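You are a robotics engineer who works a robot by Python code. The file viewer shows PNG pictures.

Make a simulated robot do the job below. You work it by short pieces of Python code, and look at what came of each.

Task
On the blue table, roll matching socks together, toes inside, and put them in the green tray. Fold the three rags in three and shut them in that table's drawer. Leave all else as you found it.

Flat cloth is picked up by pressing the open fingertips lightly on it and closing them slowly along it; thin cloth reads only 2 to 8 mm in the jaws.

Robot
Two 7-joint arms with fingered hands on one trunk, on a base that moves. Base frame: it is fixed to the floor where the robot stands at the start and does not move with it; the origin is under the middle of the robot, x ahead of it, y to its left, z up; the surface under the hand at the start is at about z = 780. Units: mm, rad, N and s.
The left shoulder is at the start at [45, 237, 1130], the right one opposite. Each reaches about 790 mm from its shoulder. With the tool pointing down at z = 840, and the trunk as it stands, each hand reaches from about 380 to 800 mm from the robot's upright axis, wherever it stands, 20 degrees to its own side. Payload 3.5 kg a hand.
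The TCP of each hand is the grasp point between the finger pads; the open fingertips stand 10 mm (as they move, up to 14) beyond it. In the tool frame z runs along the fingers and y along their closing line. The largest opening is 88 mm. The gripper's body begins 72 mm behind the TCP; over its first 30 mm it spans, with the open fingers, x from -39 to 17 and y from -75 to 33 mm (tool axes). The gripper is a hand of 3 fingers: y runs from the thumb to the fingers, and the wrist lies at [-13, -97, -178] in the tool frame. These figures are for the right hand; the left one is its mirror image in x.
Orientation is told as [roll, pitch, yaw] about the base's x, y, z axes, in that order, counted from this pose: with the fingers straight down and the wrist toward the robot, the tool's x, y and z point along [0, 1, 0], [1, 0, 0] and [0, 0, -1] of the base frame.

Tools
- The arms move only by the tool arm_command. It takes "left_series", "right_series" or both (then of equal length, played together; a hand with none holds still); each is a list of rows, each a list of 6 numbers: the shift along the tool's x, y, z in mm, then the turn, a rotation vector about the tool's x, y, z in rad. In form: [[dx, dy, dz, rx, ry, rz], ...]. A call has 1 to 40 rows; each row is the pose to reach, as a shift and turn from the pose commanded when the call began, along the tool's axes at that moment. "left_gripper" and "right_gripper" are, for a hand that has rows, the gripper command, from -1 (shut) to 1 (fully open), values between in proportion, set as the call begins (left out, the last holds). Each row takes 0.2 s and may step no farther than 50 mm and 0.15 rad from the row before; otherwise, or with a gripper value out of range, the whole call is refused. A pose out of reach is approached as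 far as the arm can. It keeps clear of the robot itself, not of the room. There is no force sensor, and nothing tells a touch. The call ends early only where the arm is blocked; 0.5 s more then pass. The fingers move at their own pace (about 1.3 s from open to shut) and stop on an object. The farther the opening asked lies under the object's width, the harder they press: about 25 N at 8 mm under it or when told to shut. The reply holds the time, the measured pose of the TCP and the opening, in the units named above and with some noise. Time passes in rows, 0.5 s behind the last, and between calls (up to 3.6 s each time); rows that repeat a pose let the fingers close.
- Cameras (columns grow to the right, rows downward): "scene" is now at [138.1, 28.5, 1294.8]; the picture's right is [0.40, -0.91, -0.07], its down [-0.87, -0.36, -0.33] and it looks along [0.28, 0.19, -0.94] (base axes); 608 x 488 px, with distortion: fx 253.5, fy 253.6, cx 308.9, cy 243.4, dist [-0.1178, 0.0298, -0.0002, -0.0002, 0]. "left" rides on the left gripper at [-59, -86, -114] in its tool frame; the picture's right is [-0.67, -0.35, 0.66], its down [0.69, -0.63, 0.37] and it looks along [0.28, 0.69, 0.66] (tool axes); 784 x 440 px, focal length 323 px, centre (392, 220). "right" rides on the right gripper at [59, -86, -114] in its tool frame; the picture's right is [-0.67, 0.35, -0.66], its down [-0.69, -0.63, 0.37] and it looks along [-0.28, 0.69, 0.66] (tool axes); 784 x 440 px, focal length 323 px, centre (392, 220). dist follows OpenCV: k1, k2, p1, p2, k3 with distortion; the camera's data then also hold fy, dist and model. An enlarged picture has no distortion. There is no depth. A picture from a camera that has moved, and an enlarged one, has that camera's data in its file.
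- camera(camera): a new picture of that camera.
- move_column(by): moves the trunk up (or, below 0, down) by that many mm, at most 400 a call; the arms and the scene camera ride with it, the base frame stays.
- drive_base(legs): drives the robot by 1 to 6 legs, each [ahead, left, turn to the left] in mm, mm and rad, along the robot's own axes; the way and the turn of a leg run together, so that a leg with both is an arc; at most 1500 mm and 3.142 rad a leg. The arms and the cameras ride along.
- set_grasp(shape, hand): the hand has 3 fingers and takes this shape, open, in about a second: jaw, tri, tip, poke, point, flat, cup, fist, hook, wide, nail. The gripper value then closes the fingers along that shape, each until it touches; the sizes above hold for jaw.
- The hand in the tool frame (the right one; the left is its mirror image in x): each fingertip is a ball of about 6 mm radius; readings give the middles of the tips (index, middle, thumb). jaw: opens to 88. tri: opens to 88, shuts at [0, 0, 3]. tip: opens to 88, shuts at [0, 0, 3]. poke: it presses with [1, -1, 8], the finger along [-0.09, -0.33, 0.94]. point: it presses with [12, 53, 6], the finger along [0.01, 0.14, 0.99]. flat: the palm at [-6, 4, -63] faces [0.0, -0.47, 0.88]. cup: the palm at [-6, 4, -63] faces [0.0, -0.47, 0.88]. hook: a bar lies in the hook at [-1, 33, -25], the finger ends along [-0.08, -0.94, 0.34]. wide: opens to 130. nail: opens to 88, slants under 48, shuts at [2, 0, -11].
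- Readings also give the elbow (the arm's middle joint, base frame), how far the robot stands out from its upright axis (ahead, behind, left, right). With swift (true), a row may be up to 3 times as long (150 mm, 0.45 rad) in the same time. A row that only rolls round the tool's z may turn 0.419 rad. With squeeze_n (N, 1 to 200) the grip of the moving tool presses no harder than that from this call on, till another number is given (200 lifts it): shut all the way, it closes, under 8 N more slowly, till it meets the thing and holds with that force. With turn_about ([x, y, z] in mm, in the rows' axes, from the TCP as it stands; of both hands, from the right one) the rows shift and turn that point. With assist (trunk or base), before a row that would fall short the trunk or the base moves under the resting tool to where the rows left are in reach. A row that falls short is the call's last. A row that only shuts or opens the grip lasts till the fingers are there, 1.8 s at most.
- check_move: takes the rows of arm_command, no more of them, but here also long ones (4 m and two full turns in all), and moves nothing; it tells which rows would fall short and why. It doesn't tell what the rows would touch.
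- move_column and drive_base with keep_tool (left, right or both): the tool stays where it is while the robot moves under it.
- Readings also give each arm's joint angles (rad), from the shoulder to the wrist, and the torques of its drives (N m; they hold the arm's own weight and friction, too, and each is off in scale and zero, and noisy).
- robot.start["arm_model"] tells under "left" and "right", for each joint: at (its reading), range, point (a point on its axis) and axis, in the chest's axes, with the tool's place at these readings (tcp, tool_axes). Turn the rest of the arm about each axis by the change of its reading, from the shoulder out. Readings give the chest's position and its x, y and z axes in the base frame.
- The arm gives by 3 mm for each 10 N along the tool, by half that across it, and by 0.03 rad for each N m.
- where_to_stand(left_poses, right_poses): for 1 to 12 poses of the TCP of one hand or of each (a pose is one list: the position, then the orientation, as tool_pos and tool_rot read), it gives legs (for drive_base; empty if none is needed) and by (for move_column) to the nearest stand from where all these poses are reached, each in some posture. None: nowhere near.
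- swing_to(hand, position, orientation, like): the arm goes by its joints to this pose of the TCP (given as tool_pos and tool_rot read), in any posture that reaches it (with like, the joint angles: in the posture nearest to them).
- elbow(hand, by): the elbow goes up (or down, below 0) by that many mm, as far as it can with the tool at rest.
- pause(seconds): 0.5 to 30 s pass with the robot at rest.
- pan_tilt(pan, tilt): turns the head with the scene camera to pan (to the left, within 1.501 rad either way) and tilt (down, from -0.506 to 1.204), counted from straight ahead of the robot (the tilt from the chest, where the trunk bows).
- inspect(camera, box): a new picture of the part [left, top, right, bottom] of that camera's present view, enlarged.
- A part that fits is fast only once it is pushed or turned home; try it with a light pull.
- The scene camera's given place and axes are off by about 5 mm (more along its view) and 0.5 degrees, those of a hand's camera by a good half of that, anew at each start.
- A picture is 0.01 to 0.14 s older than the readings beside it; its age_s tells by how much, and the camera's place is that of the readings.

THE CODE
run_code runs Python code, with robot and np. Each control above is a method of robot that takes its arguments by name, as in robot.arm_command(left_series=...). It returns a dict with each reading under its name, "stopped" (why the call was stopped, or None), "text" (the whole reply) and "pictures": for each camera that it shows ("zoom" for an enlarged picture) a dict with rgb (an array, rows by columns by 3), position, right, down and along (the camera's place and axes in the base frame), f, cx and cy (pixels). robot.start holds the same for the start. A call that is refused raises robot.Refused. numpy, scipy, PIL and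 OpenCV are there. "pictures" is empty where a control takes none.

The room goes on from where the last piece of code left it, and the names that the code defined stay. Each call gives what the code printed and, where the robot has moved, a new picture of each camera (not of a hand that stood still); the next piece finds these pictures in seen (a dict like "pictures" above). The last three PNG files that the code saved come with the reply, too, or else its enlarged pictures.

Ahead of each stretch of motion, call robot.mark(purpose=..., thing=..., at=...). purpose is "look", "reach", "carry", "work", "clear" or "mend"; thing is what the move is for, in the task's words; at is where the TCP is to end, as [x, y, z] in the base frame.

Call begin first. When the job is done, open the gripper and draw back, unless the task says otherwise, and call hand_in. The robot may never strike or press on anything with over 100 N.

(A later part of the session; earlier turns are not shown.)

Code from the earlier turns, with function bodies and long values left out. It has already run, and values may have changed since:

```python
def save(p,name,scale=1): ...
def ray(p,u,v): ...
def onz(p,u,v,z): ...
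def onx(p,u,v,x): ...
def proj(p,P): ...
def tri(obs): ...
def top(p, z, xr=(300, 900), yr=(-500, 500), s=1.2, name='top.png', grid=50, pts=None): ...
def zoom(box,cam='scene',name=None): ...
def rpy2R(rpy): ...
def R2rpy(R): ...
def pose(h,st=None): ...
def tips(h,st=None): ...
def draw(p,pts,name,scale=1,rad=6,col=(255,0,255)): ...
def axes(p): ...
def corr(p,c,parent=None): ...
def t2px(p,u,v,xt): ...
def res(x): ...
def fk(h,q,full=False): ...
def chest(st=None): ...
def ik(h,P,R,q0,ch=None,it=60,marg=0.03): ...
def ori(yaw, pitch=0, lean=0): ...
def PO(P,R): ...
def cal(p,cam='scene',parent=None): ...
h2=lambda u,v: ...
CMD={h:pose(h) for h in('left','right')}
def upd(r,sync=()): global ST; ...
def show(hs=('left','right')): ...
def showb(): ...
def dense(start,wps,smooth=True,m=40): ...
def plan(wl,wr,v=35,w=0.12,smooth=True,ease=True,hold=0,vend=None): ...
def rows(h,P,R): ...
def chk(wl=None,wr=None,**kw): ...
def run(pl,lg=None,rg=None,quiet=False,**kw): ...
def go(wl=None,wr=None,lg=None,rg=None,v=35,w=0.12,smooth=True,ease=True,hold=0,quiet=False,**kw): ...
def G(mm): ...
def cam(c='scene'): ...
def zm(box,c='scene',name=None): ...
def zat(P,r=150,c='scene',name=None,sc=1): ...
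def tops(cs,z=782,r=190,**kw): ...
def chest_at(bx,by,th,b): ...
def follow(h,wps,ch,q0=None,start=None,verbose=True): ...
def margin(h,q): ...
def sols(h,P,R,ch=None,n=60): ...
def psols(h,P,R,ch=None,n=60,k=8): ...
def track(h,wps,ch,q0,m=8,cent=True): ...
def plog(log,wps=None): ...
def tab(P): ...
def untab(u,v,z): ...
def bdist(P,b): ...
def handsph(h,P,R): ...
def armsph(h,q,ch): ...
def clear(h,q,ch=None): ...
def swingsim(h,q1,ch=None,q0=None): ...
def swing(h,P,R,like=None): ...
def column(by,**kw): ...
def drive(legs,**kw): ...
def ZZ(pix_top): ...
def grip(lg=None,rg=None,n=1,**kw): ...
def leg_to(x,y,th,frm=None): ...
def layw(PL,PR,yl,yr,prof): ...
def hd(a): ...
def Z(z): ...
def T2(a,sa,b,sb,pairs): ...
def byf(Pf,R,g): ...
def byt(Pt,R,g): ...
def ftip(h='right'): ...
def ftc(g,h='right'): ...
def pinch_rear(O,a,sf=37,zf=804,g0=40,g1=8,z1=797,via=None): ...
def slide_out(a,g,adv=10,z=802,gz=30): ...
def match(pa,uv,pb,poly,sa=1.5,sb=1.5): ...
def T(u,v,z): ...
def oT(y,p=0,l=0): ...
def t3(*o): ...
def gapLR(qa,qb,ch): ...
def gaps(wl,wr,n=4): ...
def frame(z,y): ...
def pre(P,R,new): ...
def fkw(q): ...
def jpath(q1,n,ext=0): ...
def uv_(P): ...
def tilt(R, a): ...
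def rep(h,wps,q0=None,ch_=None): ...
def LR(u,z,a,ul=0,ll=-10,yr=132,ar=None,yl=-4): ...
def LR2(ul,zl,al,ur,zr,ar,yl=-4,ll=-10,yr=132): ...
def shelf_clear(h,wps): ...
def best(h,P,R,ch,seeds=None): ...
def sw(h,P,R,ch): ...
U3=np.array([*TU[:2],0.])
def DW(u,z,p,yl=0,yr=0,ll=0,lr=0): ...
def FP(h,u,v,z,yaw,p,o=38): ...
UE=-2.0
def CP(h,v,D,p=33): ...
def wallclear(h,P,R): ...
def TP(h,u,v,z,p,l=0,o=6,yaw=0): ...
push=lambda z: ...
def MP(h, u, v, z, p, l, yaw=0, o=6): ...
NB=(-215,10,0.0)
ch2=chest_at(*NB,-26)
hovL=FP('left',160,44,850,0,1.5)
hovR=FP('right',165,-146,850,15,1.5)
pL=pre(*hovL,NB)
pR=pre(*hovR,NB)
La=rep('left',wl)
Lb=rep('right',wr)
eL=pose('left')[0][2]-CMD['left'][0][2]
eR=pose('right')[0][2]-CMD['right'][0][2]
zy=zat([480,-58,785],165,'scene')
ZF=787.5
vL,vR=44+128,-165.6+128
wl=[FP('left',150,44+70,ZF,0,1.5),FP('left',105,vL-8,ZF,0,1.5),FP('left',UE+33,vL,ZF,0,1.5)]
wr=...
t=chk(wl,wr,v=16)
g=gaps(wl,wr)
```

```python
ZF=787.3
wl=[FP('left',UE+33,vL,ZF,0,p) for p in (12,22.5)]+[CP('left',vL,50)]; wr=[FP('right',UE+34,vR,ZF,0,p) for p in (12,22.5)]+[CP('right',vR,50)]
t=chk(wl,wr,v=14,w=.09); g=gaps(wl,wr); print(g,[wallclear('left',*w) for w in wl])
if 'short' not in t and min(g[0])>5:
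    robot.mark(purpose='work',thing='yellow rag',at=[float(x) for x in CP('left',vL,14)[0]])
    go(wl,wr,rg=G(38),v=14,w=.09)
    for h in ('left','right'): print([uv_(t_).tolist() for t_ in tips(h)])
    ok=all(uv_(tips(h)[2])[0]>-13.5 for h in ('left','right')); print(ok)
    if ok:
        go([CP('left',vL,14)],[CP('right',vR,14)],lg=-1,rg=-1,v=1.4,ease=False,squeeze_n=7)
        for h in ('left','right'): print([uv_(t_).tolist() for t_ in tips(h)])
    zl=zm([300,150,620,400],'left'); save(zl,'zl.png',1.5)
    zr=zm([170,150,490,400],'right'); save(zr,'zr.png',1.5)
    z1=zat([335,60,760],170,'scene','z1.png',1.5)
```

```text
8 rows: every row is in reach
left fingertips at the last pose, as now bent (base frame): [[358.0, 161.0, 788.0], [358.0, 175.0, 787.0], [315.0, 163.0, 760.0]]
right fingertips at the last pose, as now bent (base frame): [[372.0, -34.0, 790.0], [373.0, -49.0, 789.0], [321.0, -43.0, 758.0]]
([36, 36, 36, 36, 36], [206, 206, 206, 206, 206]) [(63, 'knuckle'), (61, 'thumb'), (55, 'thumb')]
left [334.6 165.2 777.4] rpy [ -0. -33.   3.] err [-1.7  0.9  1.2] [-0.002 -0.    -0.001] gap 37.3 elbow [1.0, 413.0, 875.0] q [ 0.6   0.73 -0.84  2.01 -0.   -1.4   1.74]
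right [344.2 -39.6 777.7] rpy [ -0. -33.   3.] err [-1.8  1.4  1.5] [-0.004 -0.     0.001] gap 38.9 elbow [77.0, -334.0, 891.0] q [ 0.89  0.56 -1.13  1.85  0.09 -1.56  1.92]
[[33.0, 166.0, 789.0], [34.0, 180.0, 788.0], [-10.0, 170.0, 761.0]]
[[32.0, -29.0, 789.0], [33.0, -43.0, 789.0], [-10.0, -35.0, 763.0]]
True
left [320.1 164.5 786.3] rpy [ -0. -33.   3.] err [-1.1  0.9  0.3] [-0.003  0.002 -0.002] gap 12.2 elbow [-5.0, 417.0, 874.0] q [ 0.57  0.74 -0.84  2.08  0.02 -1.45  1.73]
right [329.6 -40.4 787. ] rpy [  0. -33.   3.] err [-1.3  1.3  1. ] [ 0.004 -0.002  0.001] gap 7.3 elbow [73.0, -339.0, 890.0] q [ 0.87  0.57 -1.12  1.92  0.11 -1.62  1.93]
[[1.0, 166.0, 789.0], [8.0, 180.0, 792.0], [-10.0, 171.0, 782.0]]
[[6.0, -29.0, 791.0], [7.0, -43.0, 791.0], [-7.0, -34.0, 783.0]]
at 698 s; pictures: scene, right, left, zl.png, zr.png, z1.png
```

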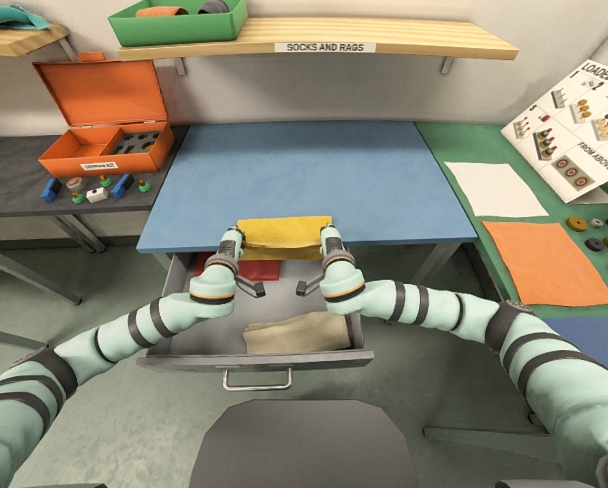

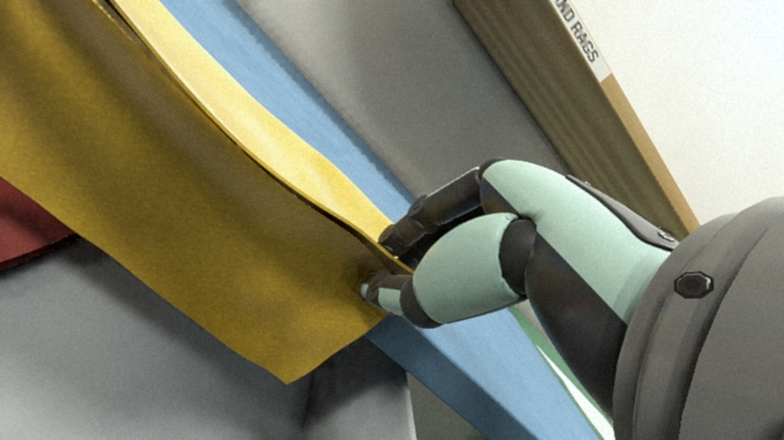

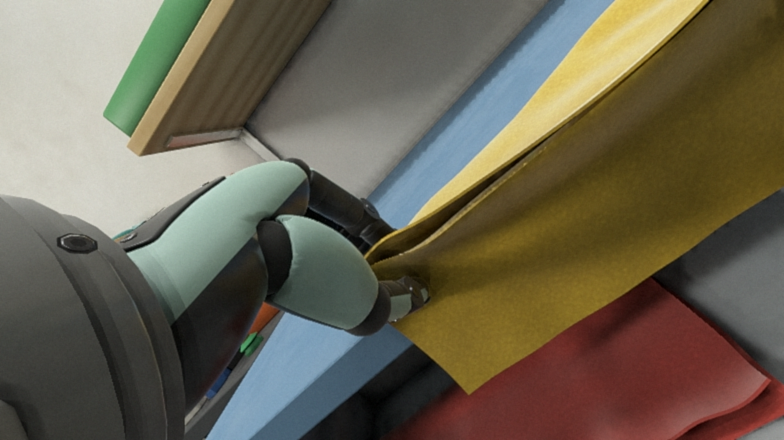

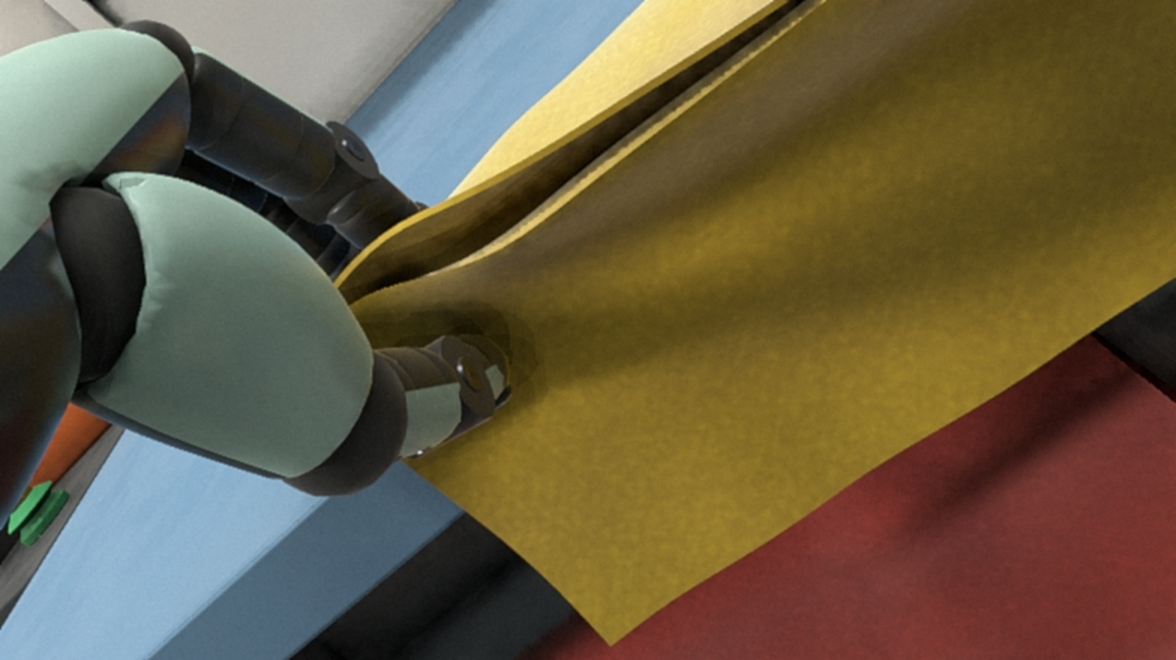

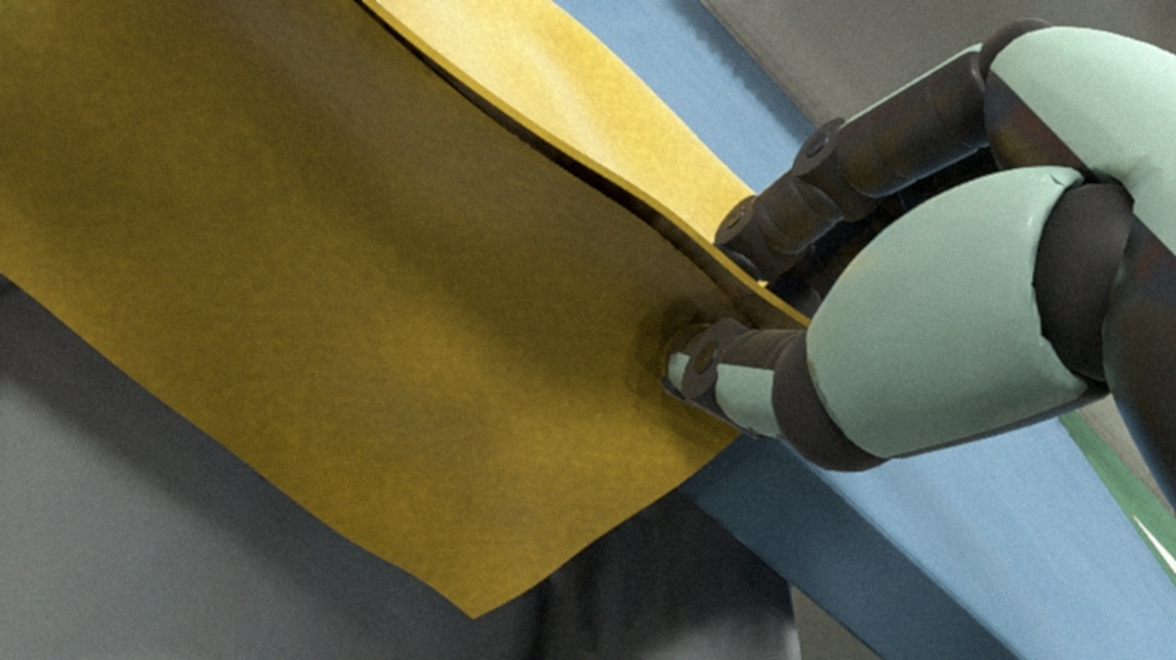

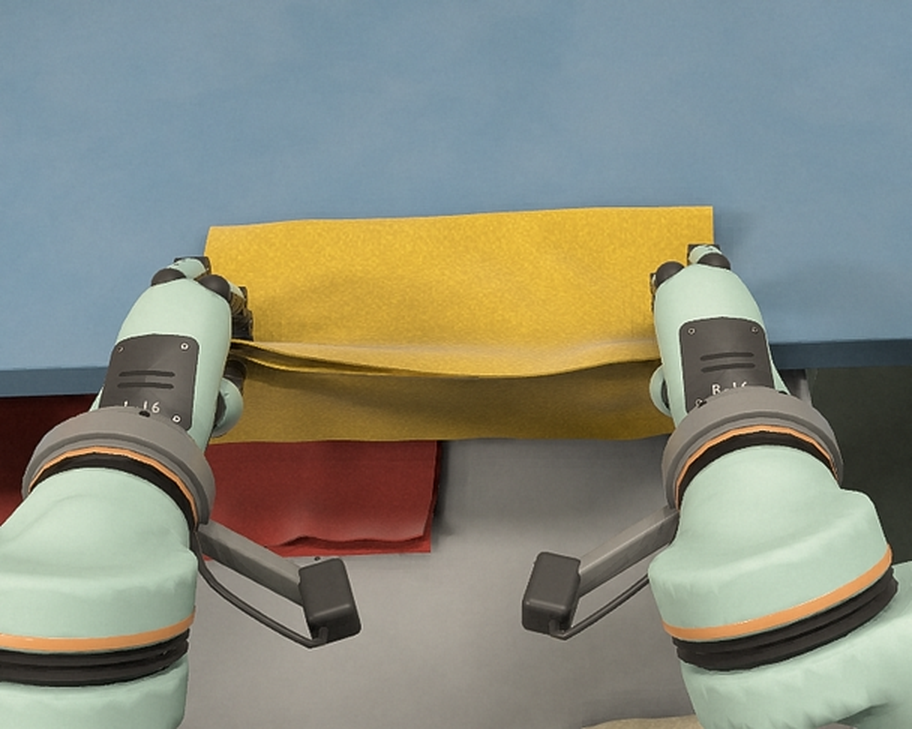

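```python
PL_,RL_=CMD['left']; PR_,RR_=CMD['right']; d=-2.2*U3+[0,0,1.8]
go([(PL_+d,RL_)],[(PR_+d,RR_)],lg=-1,rg=-1,v=1.0,ease=False,hold=2,squeeze_n=20)
dd=[np.linalg.norm(tips(h)[0]-tips(h)[2]) for h in ('left','right')]; print(dd)
def DV(u,v,z,p,ll=0): return (T(u,v,z),oT(0,p,ll)),(T(u,v-205,z),oT(0,p))
S_=[DV(-45,175,800,33),DV(-98,205,798,33),DV(-88,280,775,32,-3),DV(-70,300,756,31,-4)]
wl=[s[0] for s in S_]; wr=[s[1] for s in S_]
c_=[wallclear('left',*w) for w in wl]+[wallclear('right',*w) for w in wr]; print(c_)
t=chk(wl,wr,v=18); g=gaps(wl,wr); print(g); rep('right',wr)
if 'short' not in t and max(dd)<15.5 and min(g[0])>5 and min(c_)[0]>5:
    robot.mark(purpose='carry',thing='yellow rag',at=[float(x) for x in T(-118,300,683)])
    go(wl,wr,v=18)
    z1=zat([240,200,720],170,'scene','z1.png',1.5)
    pl=cam('left'); save(pl,'l.png',1.5); pr=cam('right'); save(pr,'r.png',1.5)
```

```text
left [318.6 164.7 787.6] rpy [ -0. -33.   3.] err [-0.4  1.2 -0.2] [-0.003  0.002 -0.002] gap 5.9 elbow [-6.0, 418.0, 874.0] q [ 0.57  0.74 -0.83  2.09  0.02 -1.46  1.73]
right [327.7 -40.7 788.2] rpy [  0. -33.   3.] err [-1.   1.1  0.4] [ 0.003 -0.002 -0.   ] gap 5.6 elbow [72.0, -340.0, 889.0] q [ 0.87  0.58 -1.12  1.93  0.11 -1.63  1.92]
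[np.float64(11.563304026099123), np.float64(13.73826772195099)]
[(92, 'knuckle'), (71, 'cam'), (57, 'cam'), (31, 'body'), (77, 'body'), (71, 'cam'), (54, 'cam'), (50, 'cam')]
14 rows: every row is in reach
left fingertips at the last pose, as now bent (base frame): [[256.0, 286.0, 758.0], [255.0, 301.0, 759.0], [244.0, 289.0, 753.0]]
right fingertips at the last pose, as now bent (base frame): [[268.0, 89.0, 759.0], [269.0, 77.0, 760.0], [256.0, 85.0, 754.0]]
([36, 35, 35, 35, 36, 37, 38, 39, 39], [205, 205, 205, 205, 205, 205, 205, 205, 205])
right [-45. -30. 800.] e 0.1 0.0 margin 0.46 q [ 1.13  0.66 -1.46  2.06  0.36 -1.93  2.34] wrist [112. -59. 896.] elbow [ 119. -341.  950.]
right [-98.  -0. 798.] e 0.2 0.0 margin 0.38 q [ 1.15  0.54 -1.56  2.13  0.5  -2.24  2.55] wrist [ 58. -32. 895.] elbow [ 124. -308.  937.]
right [-88.  75. 775.] e 0.2 0.0 margin 0.34 q [ 1.27  0.29 -1.63  1.85  0.63 -2.23  2.66] wrist [ 66.  44. 875.] elbow [ 140. -225.  945.]
right [-70.  95. 756.] e 0.1 0.0 margin 0.34 q [ 1.34  0.22 -1.69  1.7   0.64 -2.1   2.66] wrist [ 85.  65. 859.] elbow [ 144. -199.  956.]
left [248.  290.1 756.1] rpy [ -5. -31.   5.] err [-0.9 -0.3  0.1] [-0.    -0.005  0.002] gap 5.9 elbow [-100.0, 513.0, 951.0] q [ 0.22  1.17 -0.74  2.22 -0.2  -1.11  2.  ]
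right [258.1  85.2 756.1] rpy [  0. -31.   3.] err [-0.5 -0.4  0.1] [ 0.004 -0.002 -0.   ] gap 5.6 elbow [47.0, -222.0, 843.0] q [ 0.82  0.15 -1.22  1.71  0.01 -1.84  1.98]
at 704 s; pictures: scene, right, left, z1.png, l.png, r.png
```

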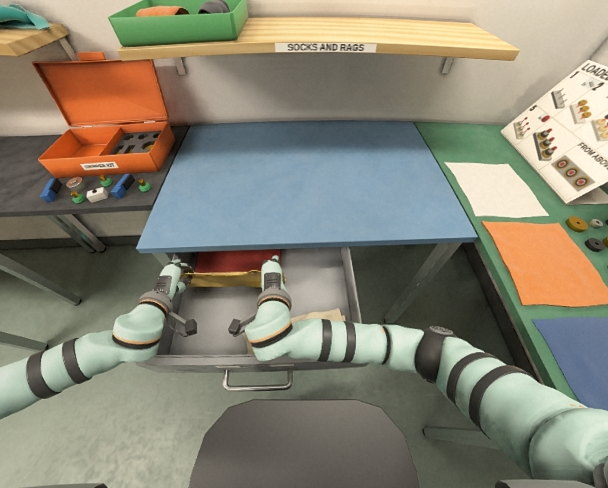

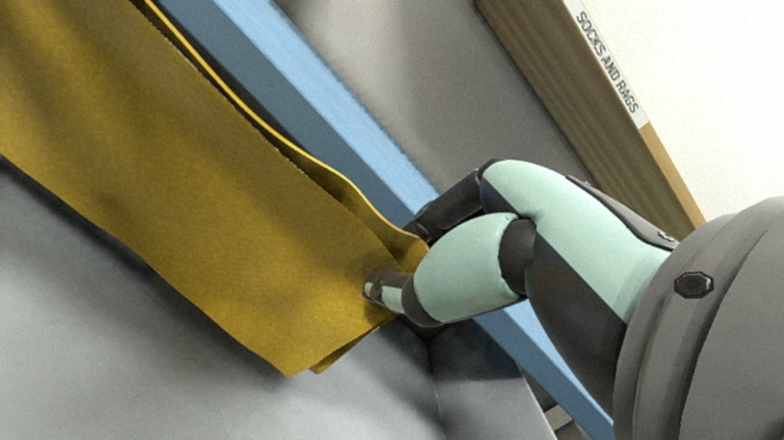

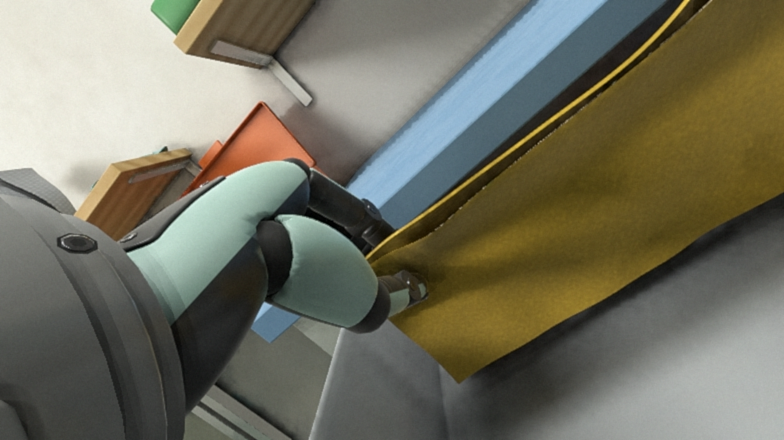

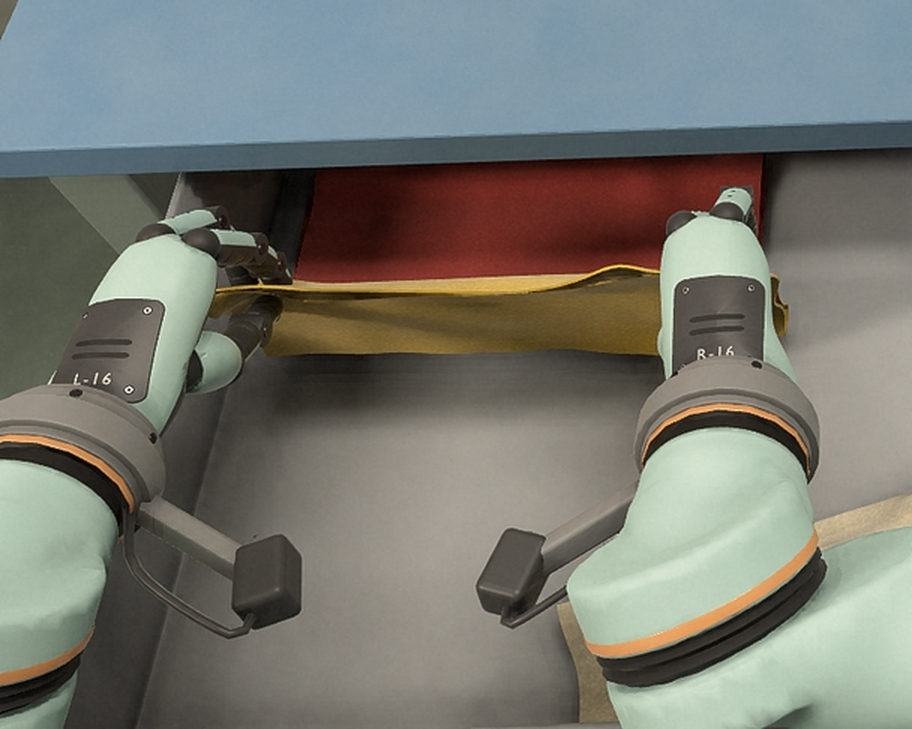

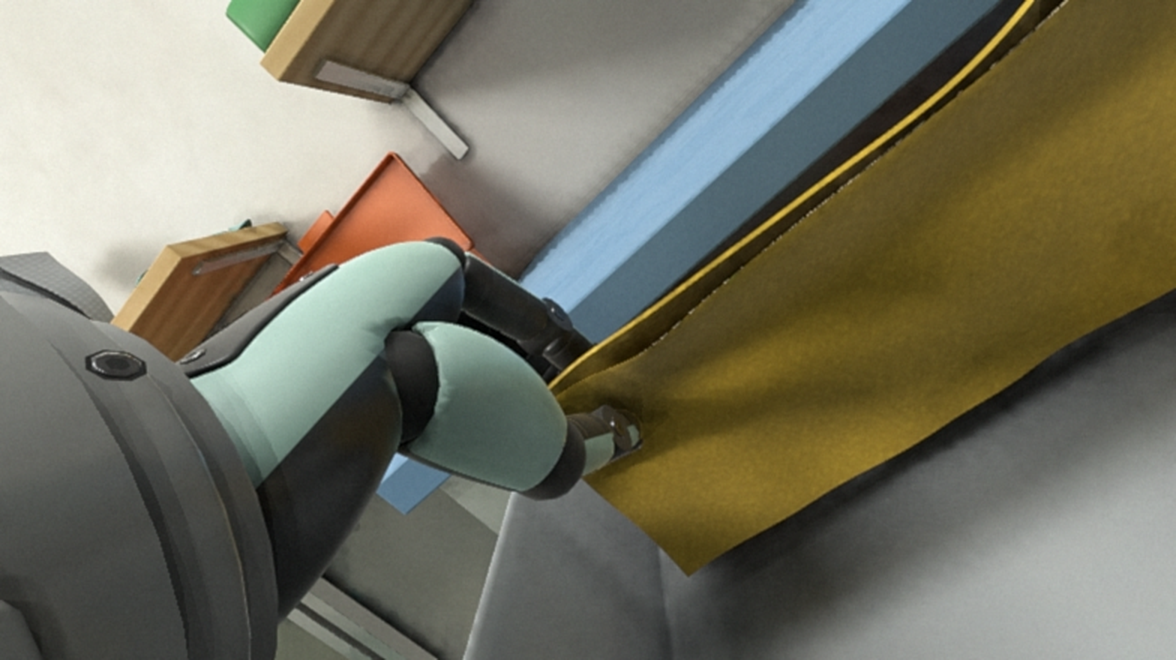

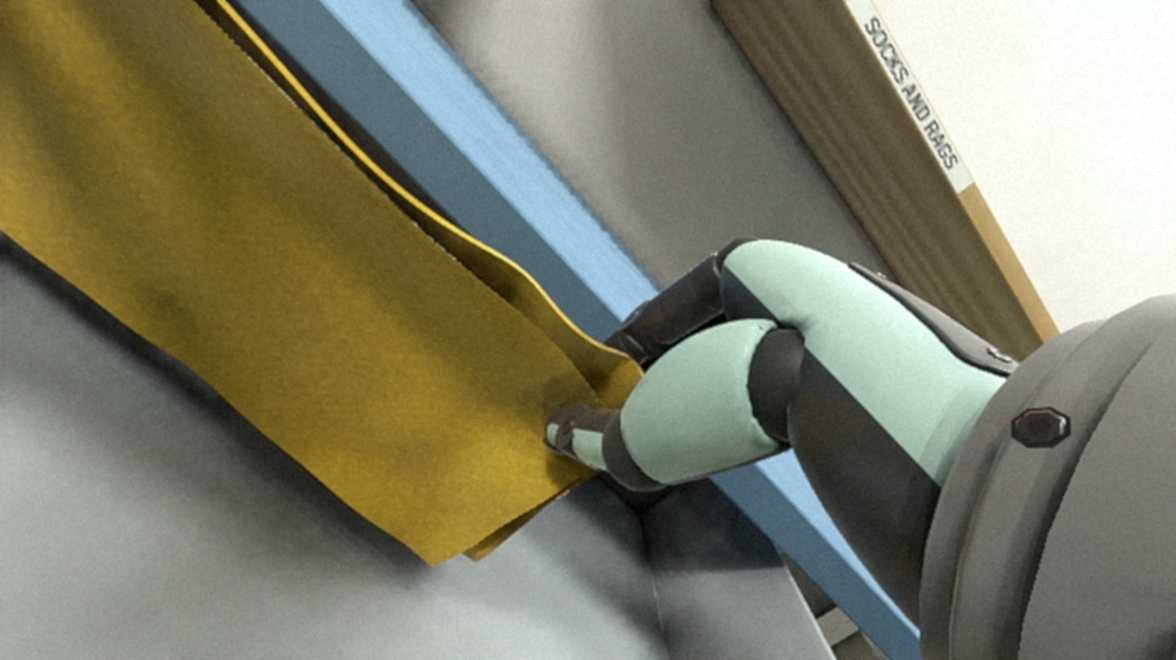

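```python
print(uv_(t3((z1,268,355),(pl,690,574))[0]))
hemS=[(268,355),(320,353),(400,352),(480,353),(540,348),(600,353),(660,355)]
for p_,uvs in [(pl,[(800,510),(920,440),(1060,345)]),(pr,[(360,515),(190,367),(60,282)])]:
    for uv in uvs:
        P,e,q=match(p_,uv,z1,hemS); print(uv,uv_(P),round(float(e),1),q)
S_=[DV(-56,302,742,32,-4),DV(-80,302,726,28,-5),DV(-102,302,706,19,-5),DV(-118,302,684,10,-5)]
wl=[s[0] for s in S_]; wr=[s[1] for s in S_]
c_=[wallclear('left',*w) for w in wl]+[wallclear('right',*w) for w in wr]; print(c_)
t=chk(wl,wr,v=12,w=.08); g=gaps(wl,wr); print(g); rep('right',wr);
```

```text
[-63. 326. 685.]
(800, 510) [-62. 279. 682.] 0.3 [364. 352.]
(920, 440) [-64. 234. 682.] 0.2 [455. 353.]
(1060, 345) [-65. 188. 684.] 0.0 [548. 349.]
(360, 515) [-85. 125. 702.] 6.0 [660. 355.]
(190, 367) [-67. 183. 687.] 0.0 [557. 349.]
(60, 282) [-65. 222. 682.] 0.1 [480. 353.]
[(18, 'body'), (12, 'body'), (10, 'body'), (9, 'body'), (40, 'wrist'), (29, 'cam'), (21, 'cam'), (16, 'cam')]
10 rows: every row is in reach
left fingertips at the last pose, as now bent (base frame): [[208.0, 285.0, 683.0], [208.0, 301.0, 684.0], [196.0, 289.0, 682.0]]
right fingertips at the last pose, as now bent (base frame): [[221.0, 87.0, 683.0], [222.0, 77.0, 684.0], [208.0, 84.0, 683.0]]
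([39, 40, 42, 43, 44], [205, 205, 205, 205, 205])
right [-56.  97. 742.] e 0.0 0.0 margin 0.55 q [ 1.18  0.21 -1.56  1.61  0.4  -1.97  2.46] wrist [ 97.  67. 842.] elbow [ 121. -209.  918.]
right [-80.  97. 726.] e 0.0 0.0 margin 0.33 q [ 1.31  0.19 -1.73  1.64  0.63 -2.03  2.67] wrist [ 80.  66. 838.] elbow [ 138. -193.  947.]
right [-102.   97.  706.] e 0.0 0.0 margin 0.34 q [ 1.35  0.19 -1.75  1.66  0.77 -1.96  2.67] wrist [ 78.  66. 843.] elbow [ 143. -190.  956.]
right [-118.   97.  684.] e 0.1 0.0 margin 0.39 q [ 1.37  0.19 -1.76  1.64  0.86 -1.82  2.61] wrist [ 85.  67. 842.] elbow [ 145. -188.  961.]
at 705 s; pictures: scene
```

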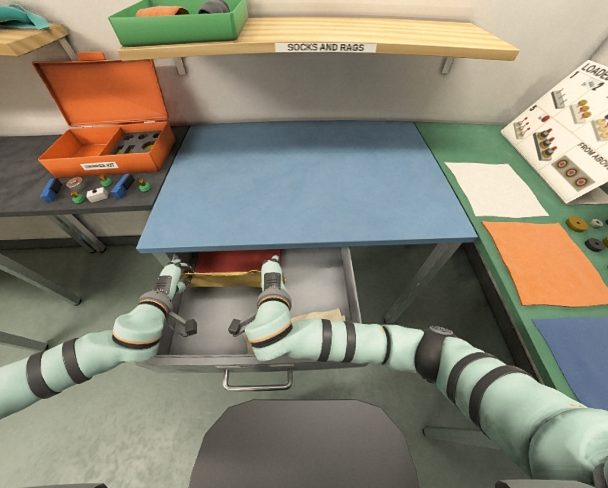

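```python
go(wl,wr,v=12,w=.08)
z1=zat([225,200,670],170,'scene','z1.png',1.5)
A_=[DV(-121,302,684,5,-5)]
B_=[DV(-136,301,683,-10,-6),DV(-151,300,685,-21,-6),DV(-150,300,735,-16,-5),DV(-135,300,835,-2)]
wl=[s[0] for s in A_+B_]; wr=[s[1] for s in A_+B_]
print([wallclear('left',*w) for w in wl],[wallclear('right',*w) for w in wr])
```

```text
left [199.8 290.  684.1] rpy [ -5. -10.   4.] err [-1.1 -0.1  0.1] [-0.002 -0.001  0.002] gap 5.9 elbow [-86.0, 518.0, 964.0] q [ 0.3   1.22 -0.87  2.16  0.17 -1.04  1.85]
right [210.2  85.4 684. ] rpy [  0. -10.   3.] err [-0.4  0.1  0. ] [ 0.003 -0.003  0.   ] gap 5.6 elbow [21.0, -215.0, 828.0] q [ 0.72  0.11 -1.16  1.66  0.27 -1.83  1.9 ]
[(8, 'body'), (8, 'body2'), (10, 'body2'), (34, 'knuckle'), (134, 'knuckle')] [(26, 'cam'), (51, 'cam'), (59, 'knuckle'), (76, 'thumb'), (134, 'knuckle')]
at 708 s; pictures: scene, right, left, z1.png
```

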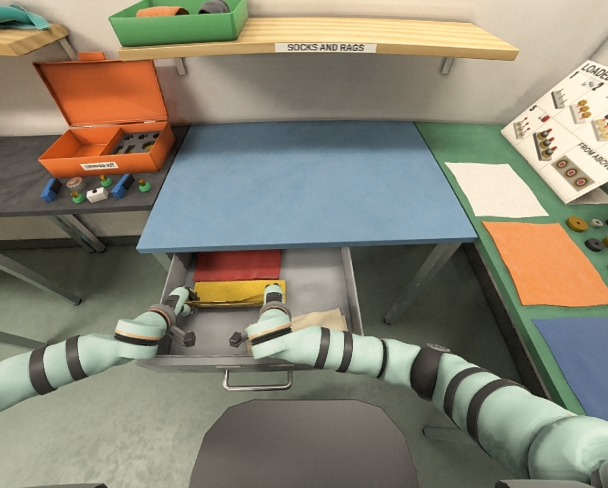

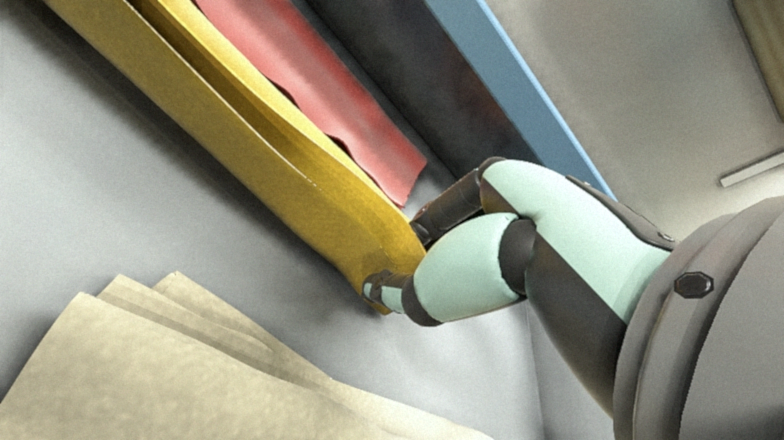

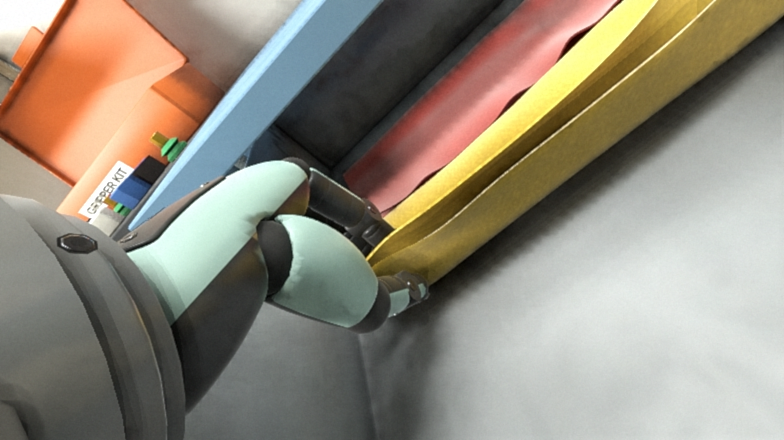

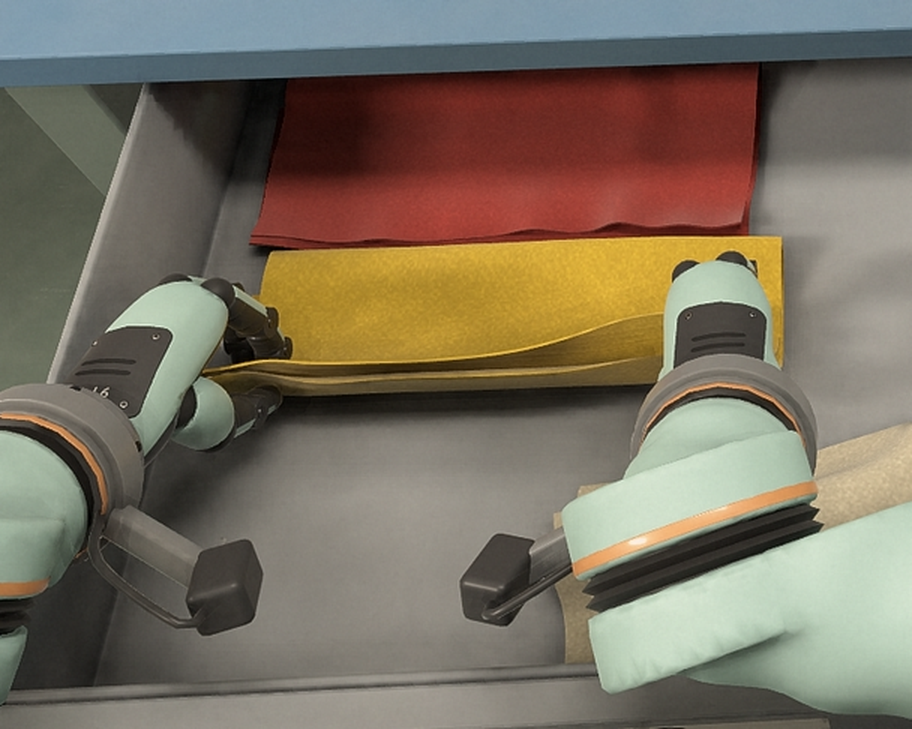

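```python
t=chk(wl,wr,v=16,w=.09); g=gaps(wl,wr); print(g)
if 'short' not in t and min(g[0])>5:
    robot.mark(purpose='clear',thing='yellow rag',at=[float(x) for x in wl[-1][0]])
    go(wl[:1],wr[:1],lg=G(26),rg=G(26),v=1.6,w=.035,ease=False)
    go(wl[1:],wr[1:],v=16,w=.09)
    z1=zat([200,130,670],260,'scene','z1.png',1.5)
    pl=cam('left'); pr=cam('right')
    top([pl,pr],665,xr=(60,420),yr=(-130,380),s=2.0,grid=50,name='top2.png')
```

```text
17 rows: every row is in reach
left fingertips at the last pose, as now bent (base frame): [[190.0, 283.0, 832.0], [190.0, 298.0, 834.0], [179.0, 286.0, 834.0]]
right fingertips at the last pose, as now bent (base frame): [[203.0, 84.0, 832.0], [204.0, 74.0, 833.0], [190.0, 81.0, 834.0]]
([45, 47, 49, 50, 48, 47, 43, 40, 37, 35], [205, 205, 205, 205, 205, 205, 205, 205, 205, 205])
left [197.4 289.8 683.8] rpy [-5. -5.  3.] err [-0.5 -0.2 -0.2] [-0.001  0.001  0.001] gap 26.4 elbow [-71.0, 520.0, 977.0] q [ 0.38  1.26 -0.92  2.17  0.33 -1.05  1.81]
right [207.6  84.3 683.9] rpy [-0. -5.  3.] err [ 0.  -0.9 -0.1] [-0.002  0.001 -0.   ] gap 27.7 elbow [19.0, -211.0, 826.0] q [ 0.71  0.09 -1.09  1.66  0.37 -1.87  1.84]
left [183.2 287.3 834.7] rpy [-0.  2.  3.] err [-0.8 -0.  -0.3] [-0.004  0.002  0.002] gap 26.7 elbow [-47.0, 536.0, 1093.0] q [ 0.69  1.59 -0.8   2.52  1.08 -1.38  1.8 ]
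right [193.3  81.7 834.2] rpy [0. 2. 3.] err [-0.4 -0.8 -0.8] [-0.     0.    -0.002] gap 28.1 elbow [124.0, -206.0, 920.0] q [ 1.15  0.19 -1.06  1.96  1.4  -2.59  2.49]
at 713 s; pictures: scene, right, left, z1.png, top2.png
```

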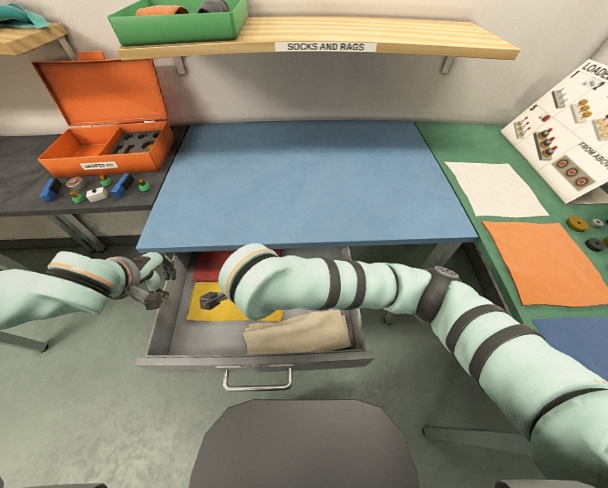

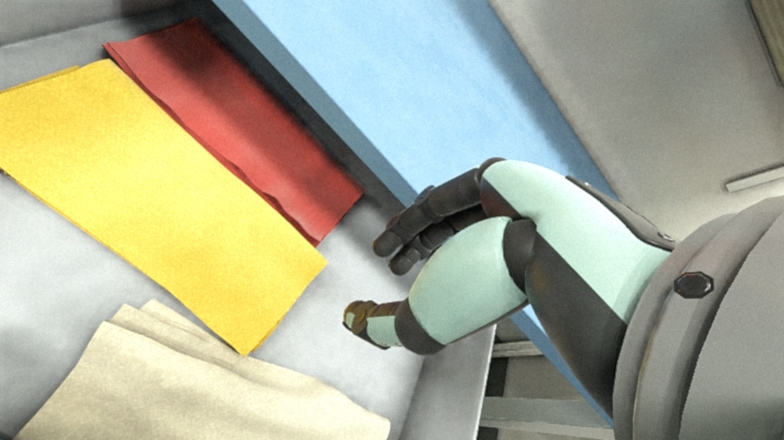

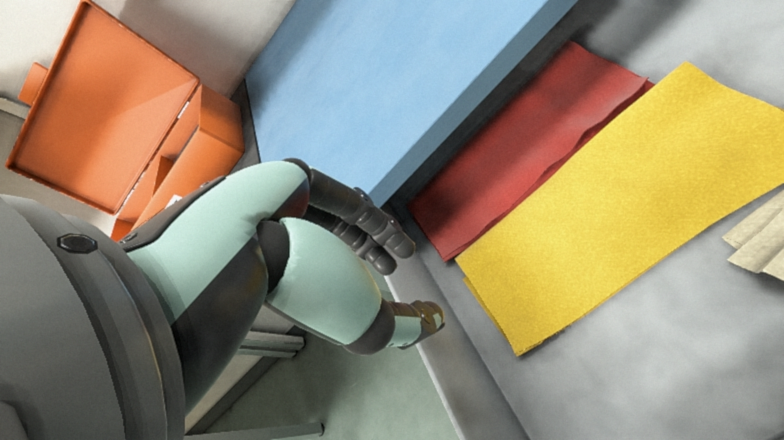

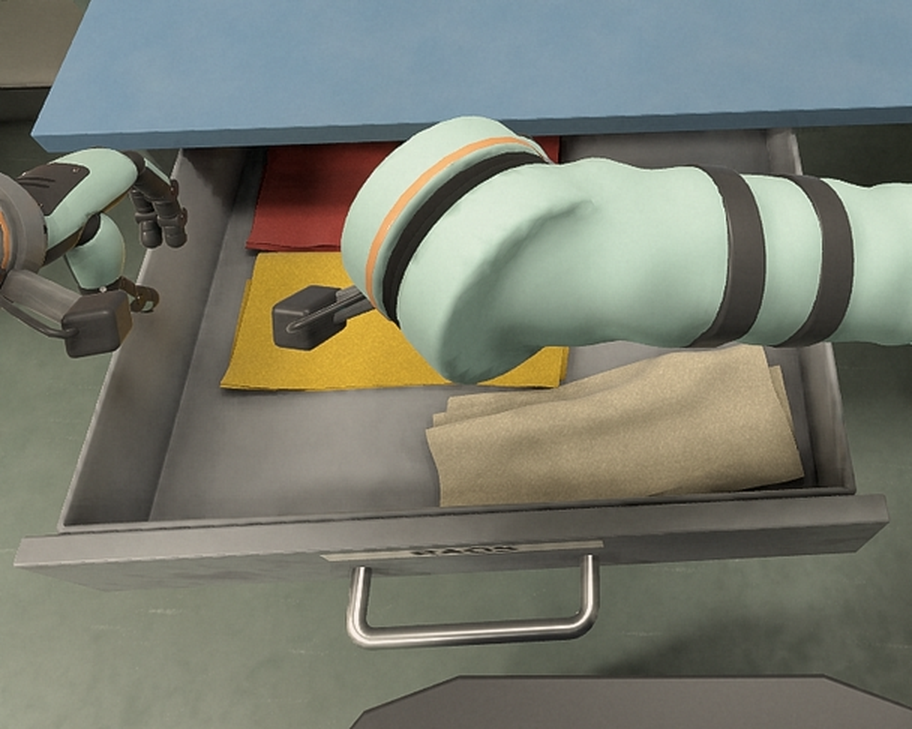

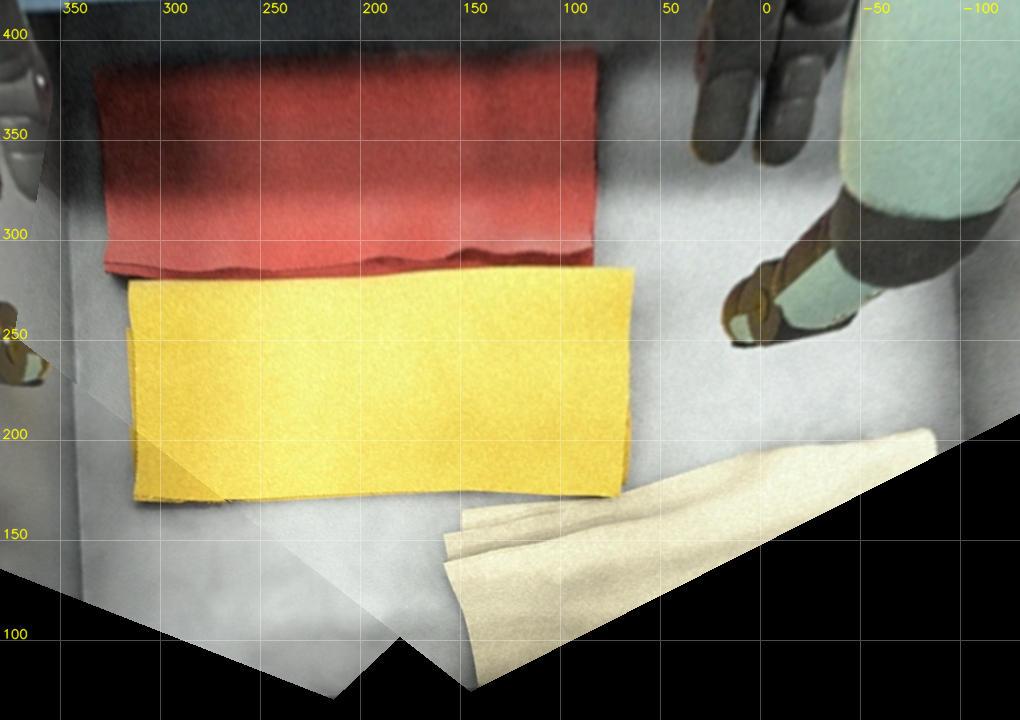

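```python
za=zat([150,30,668],135,'scene','za.png',1.5)
zr=zm([0,280,420,440],'right'); save(zr,'zr.png',1.5)
zb=zat([175,-60,668],55,'scene','zb.png',1.5)
```

```text
at 713 s; pictures: za.png, zr.png, zb.png
```

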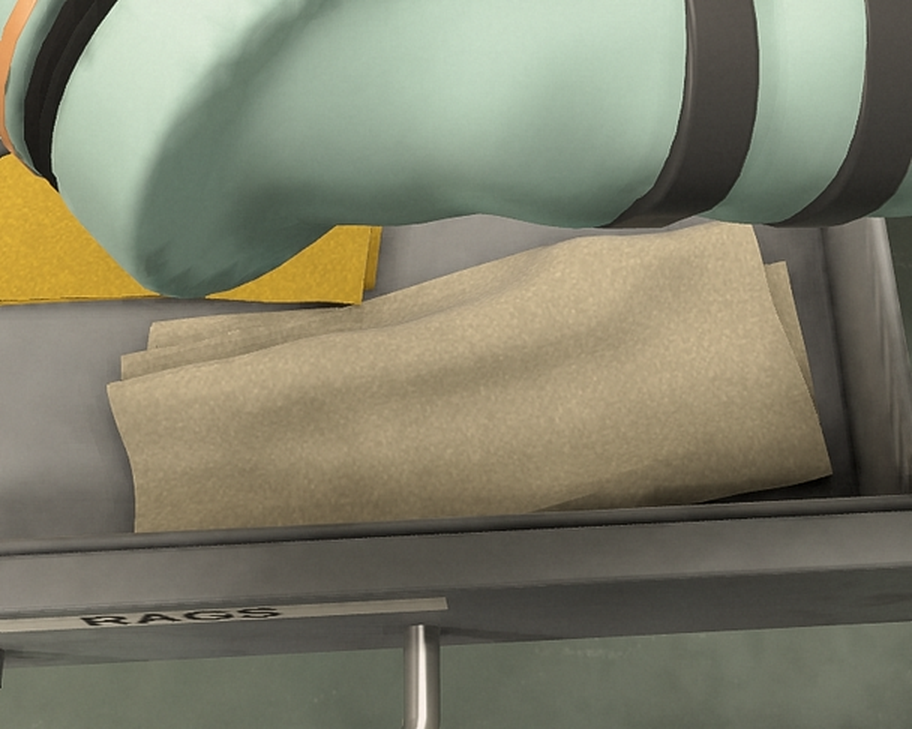

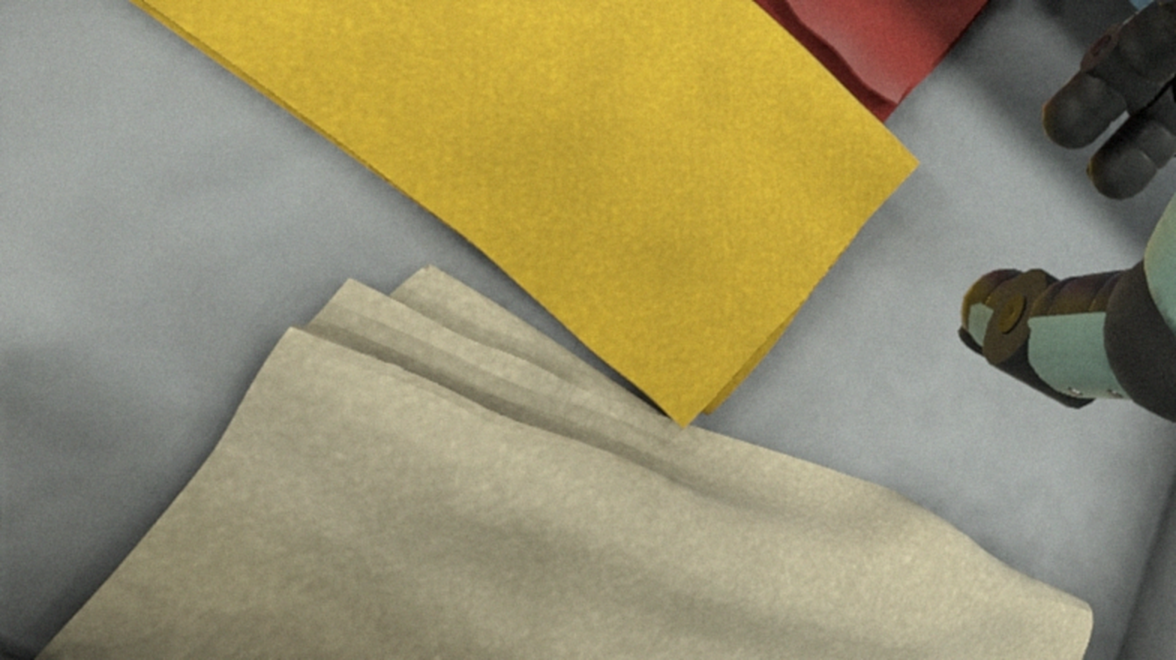

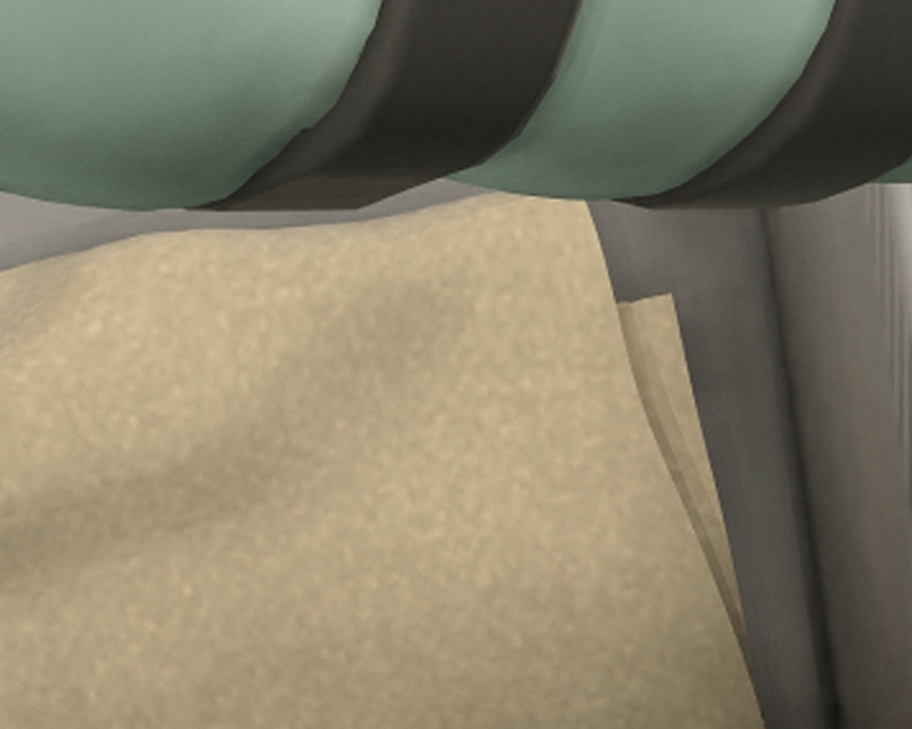

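```python
import inspect as _i
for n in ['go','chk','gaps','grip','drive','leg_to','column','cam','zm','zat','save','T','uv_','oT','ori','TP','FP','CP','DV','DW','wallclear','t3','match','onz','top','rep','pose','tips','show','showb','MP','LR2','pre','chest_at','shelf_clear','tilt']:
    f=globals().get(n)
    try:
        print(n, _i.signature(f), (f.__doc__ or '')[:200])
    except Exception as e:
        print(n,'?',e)
s=robot.camera(camera='scene')
from PIL import Image
Image.fromarray(s['pictures']['scene']['rgb']).resize((1216,976),Image.LANCZOS).save('/tmp/s.png')
l=robot.camera(camera='left'); Image.fromarray(l['pictures']['left']['rgb']).save('/tmp/l.png')
r=robot.camera(camera='right'); Image.fromarray(r['pictures']['right']['rgb']).save('/tmp/r.png')
print(s['text'])
```

```text
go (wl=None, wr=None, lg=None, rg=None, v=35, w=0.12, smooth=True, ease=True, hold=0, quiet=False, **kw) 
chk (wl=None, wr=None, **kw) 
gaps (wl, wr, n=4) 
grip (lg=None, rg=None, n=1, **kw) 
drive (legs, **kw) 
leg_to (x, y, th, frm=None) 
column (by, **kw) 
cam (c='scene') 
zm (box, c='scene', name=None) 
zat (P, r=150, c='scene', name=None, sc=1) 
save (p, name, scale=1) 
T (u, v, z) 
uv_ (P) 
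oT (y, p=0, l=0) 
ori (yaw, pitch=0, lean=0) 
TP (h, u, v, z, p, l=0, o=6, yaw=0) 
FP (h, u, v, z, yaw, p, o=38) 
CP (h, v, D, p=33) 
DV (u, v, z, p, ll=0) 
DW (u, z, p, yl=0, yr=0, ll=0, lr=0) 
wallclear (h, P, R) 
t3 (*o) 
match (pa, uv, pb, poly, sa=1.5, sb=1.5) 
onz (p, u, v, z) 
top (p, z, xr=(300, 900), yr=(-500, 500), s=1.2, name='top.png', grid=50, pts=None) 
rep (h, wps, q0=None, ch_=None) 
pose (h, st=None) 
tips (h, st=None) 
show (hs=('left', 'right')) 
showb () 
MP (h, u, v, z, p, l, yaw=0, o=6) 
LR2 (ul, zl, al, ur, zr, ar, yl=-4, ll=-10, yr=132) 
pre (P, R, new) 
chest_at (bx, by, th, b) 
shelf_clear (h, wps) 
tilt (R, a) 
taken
at 713 s; pictures: s.png, l.png, r.png
```

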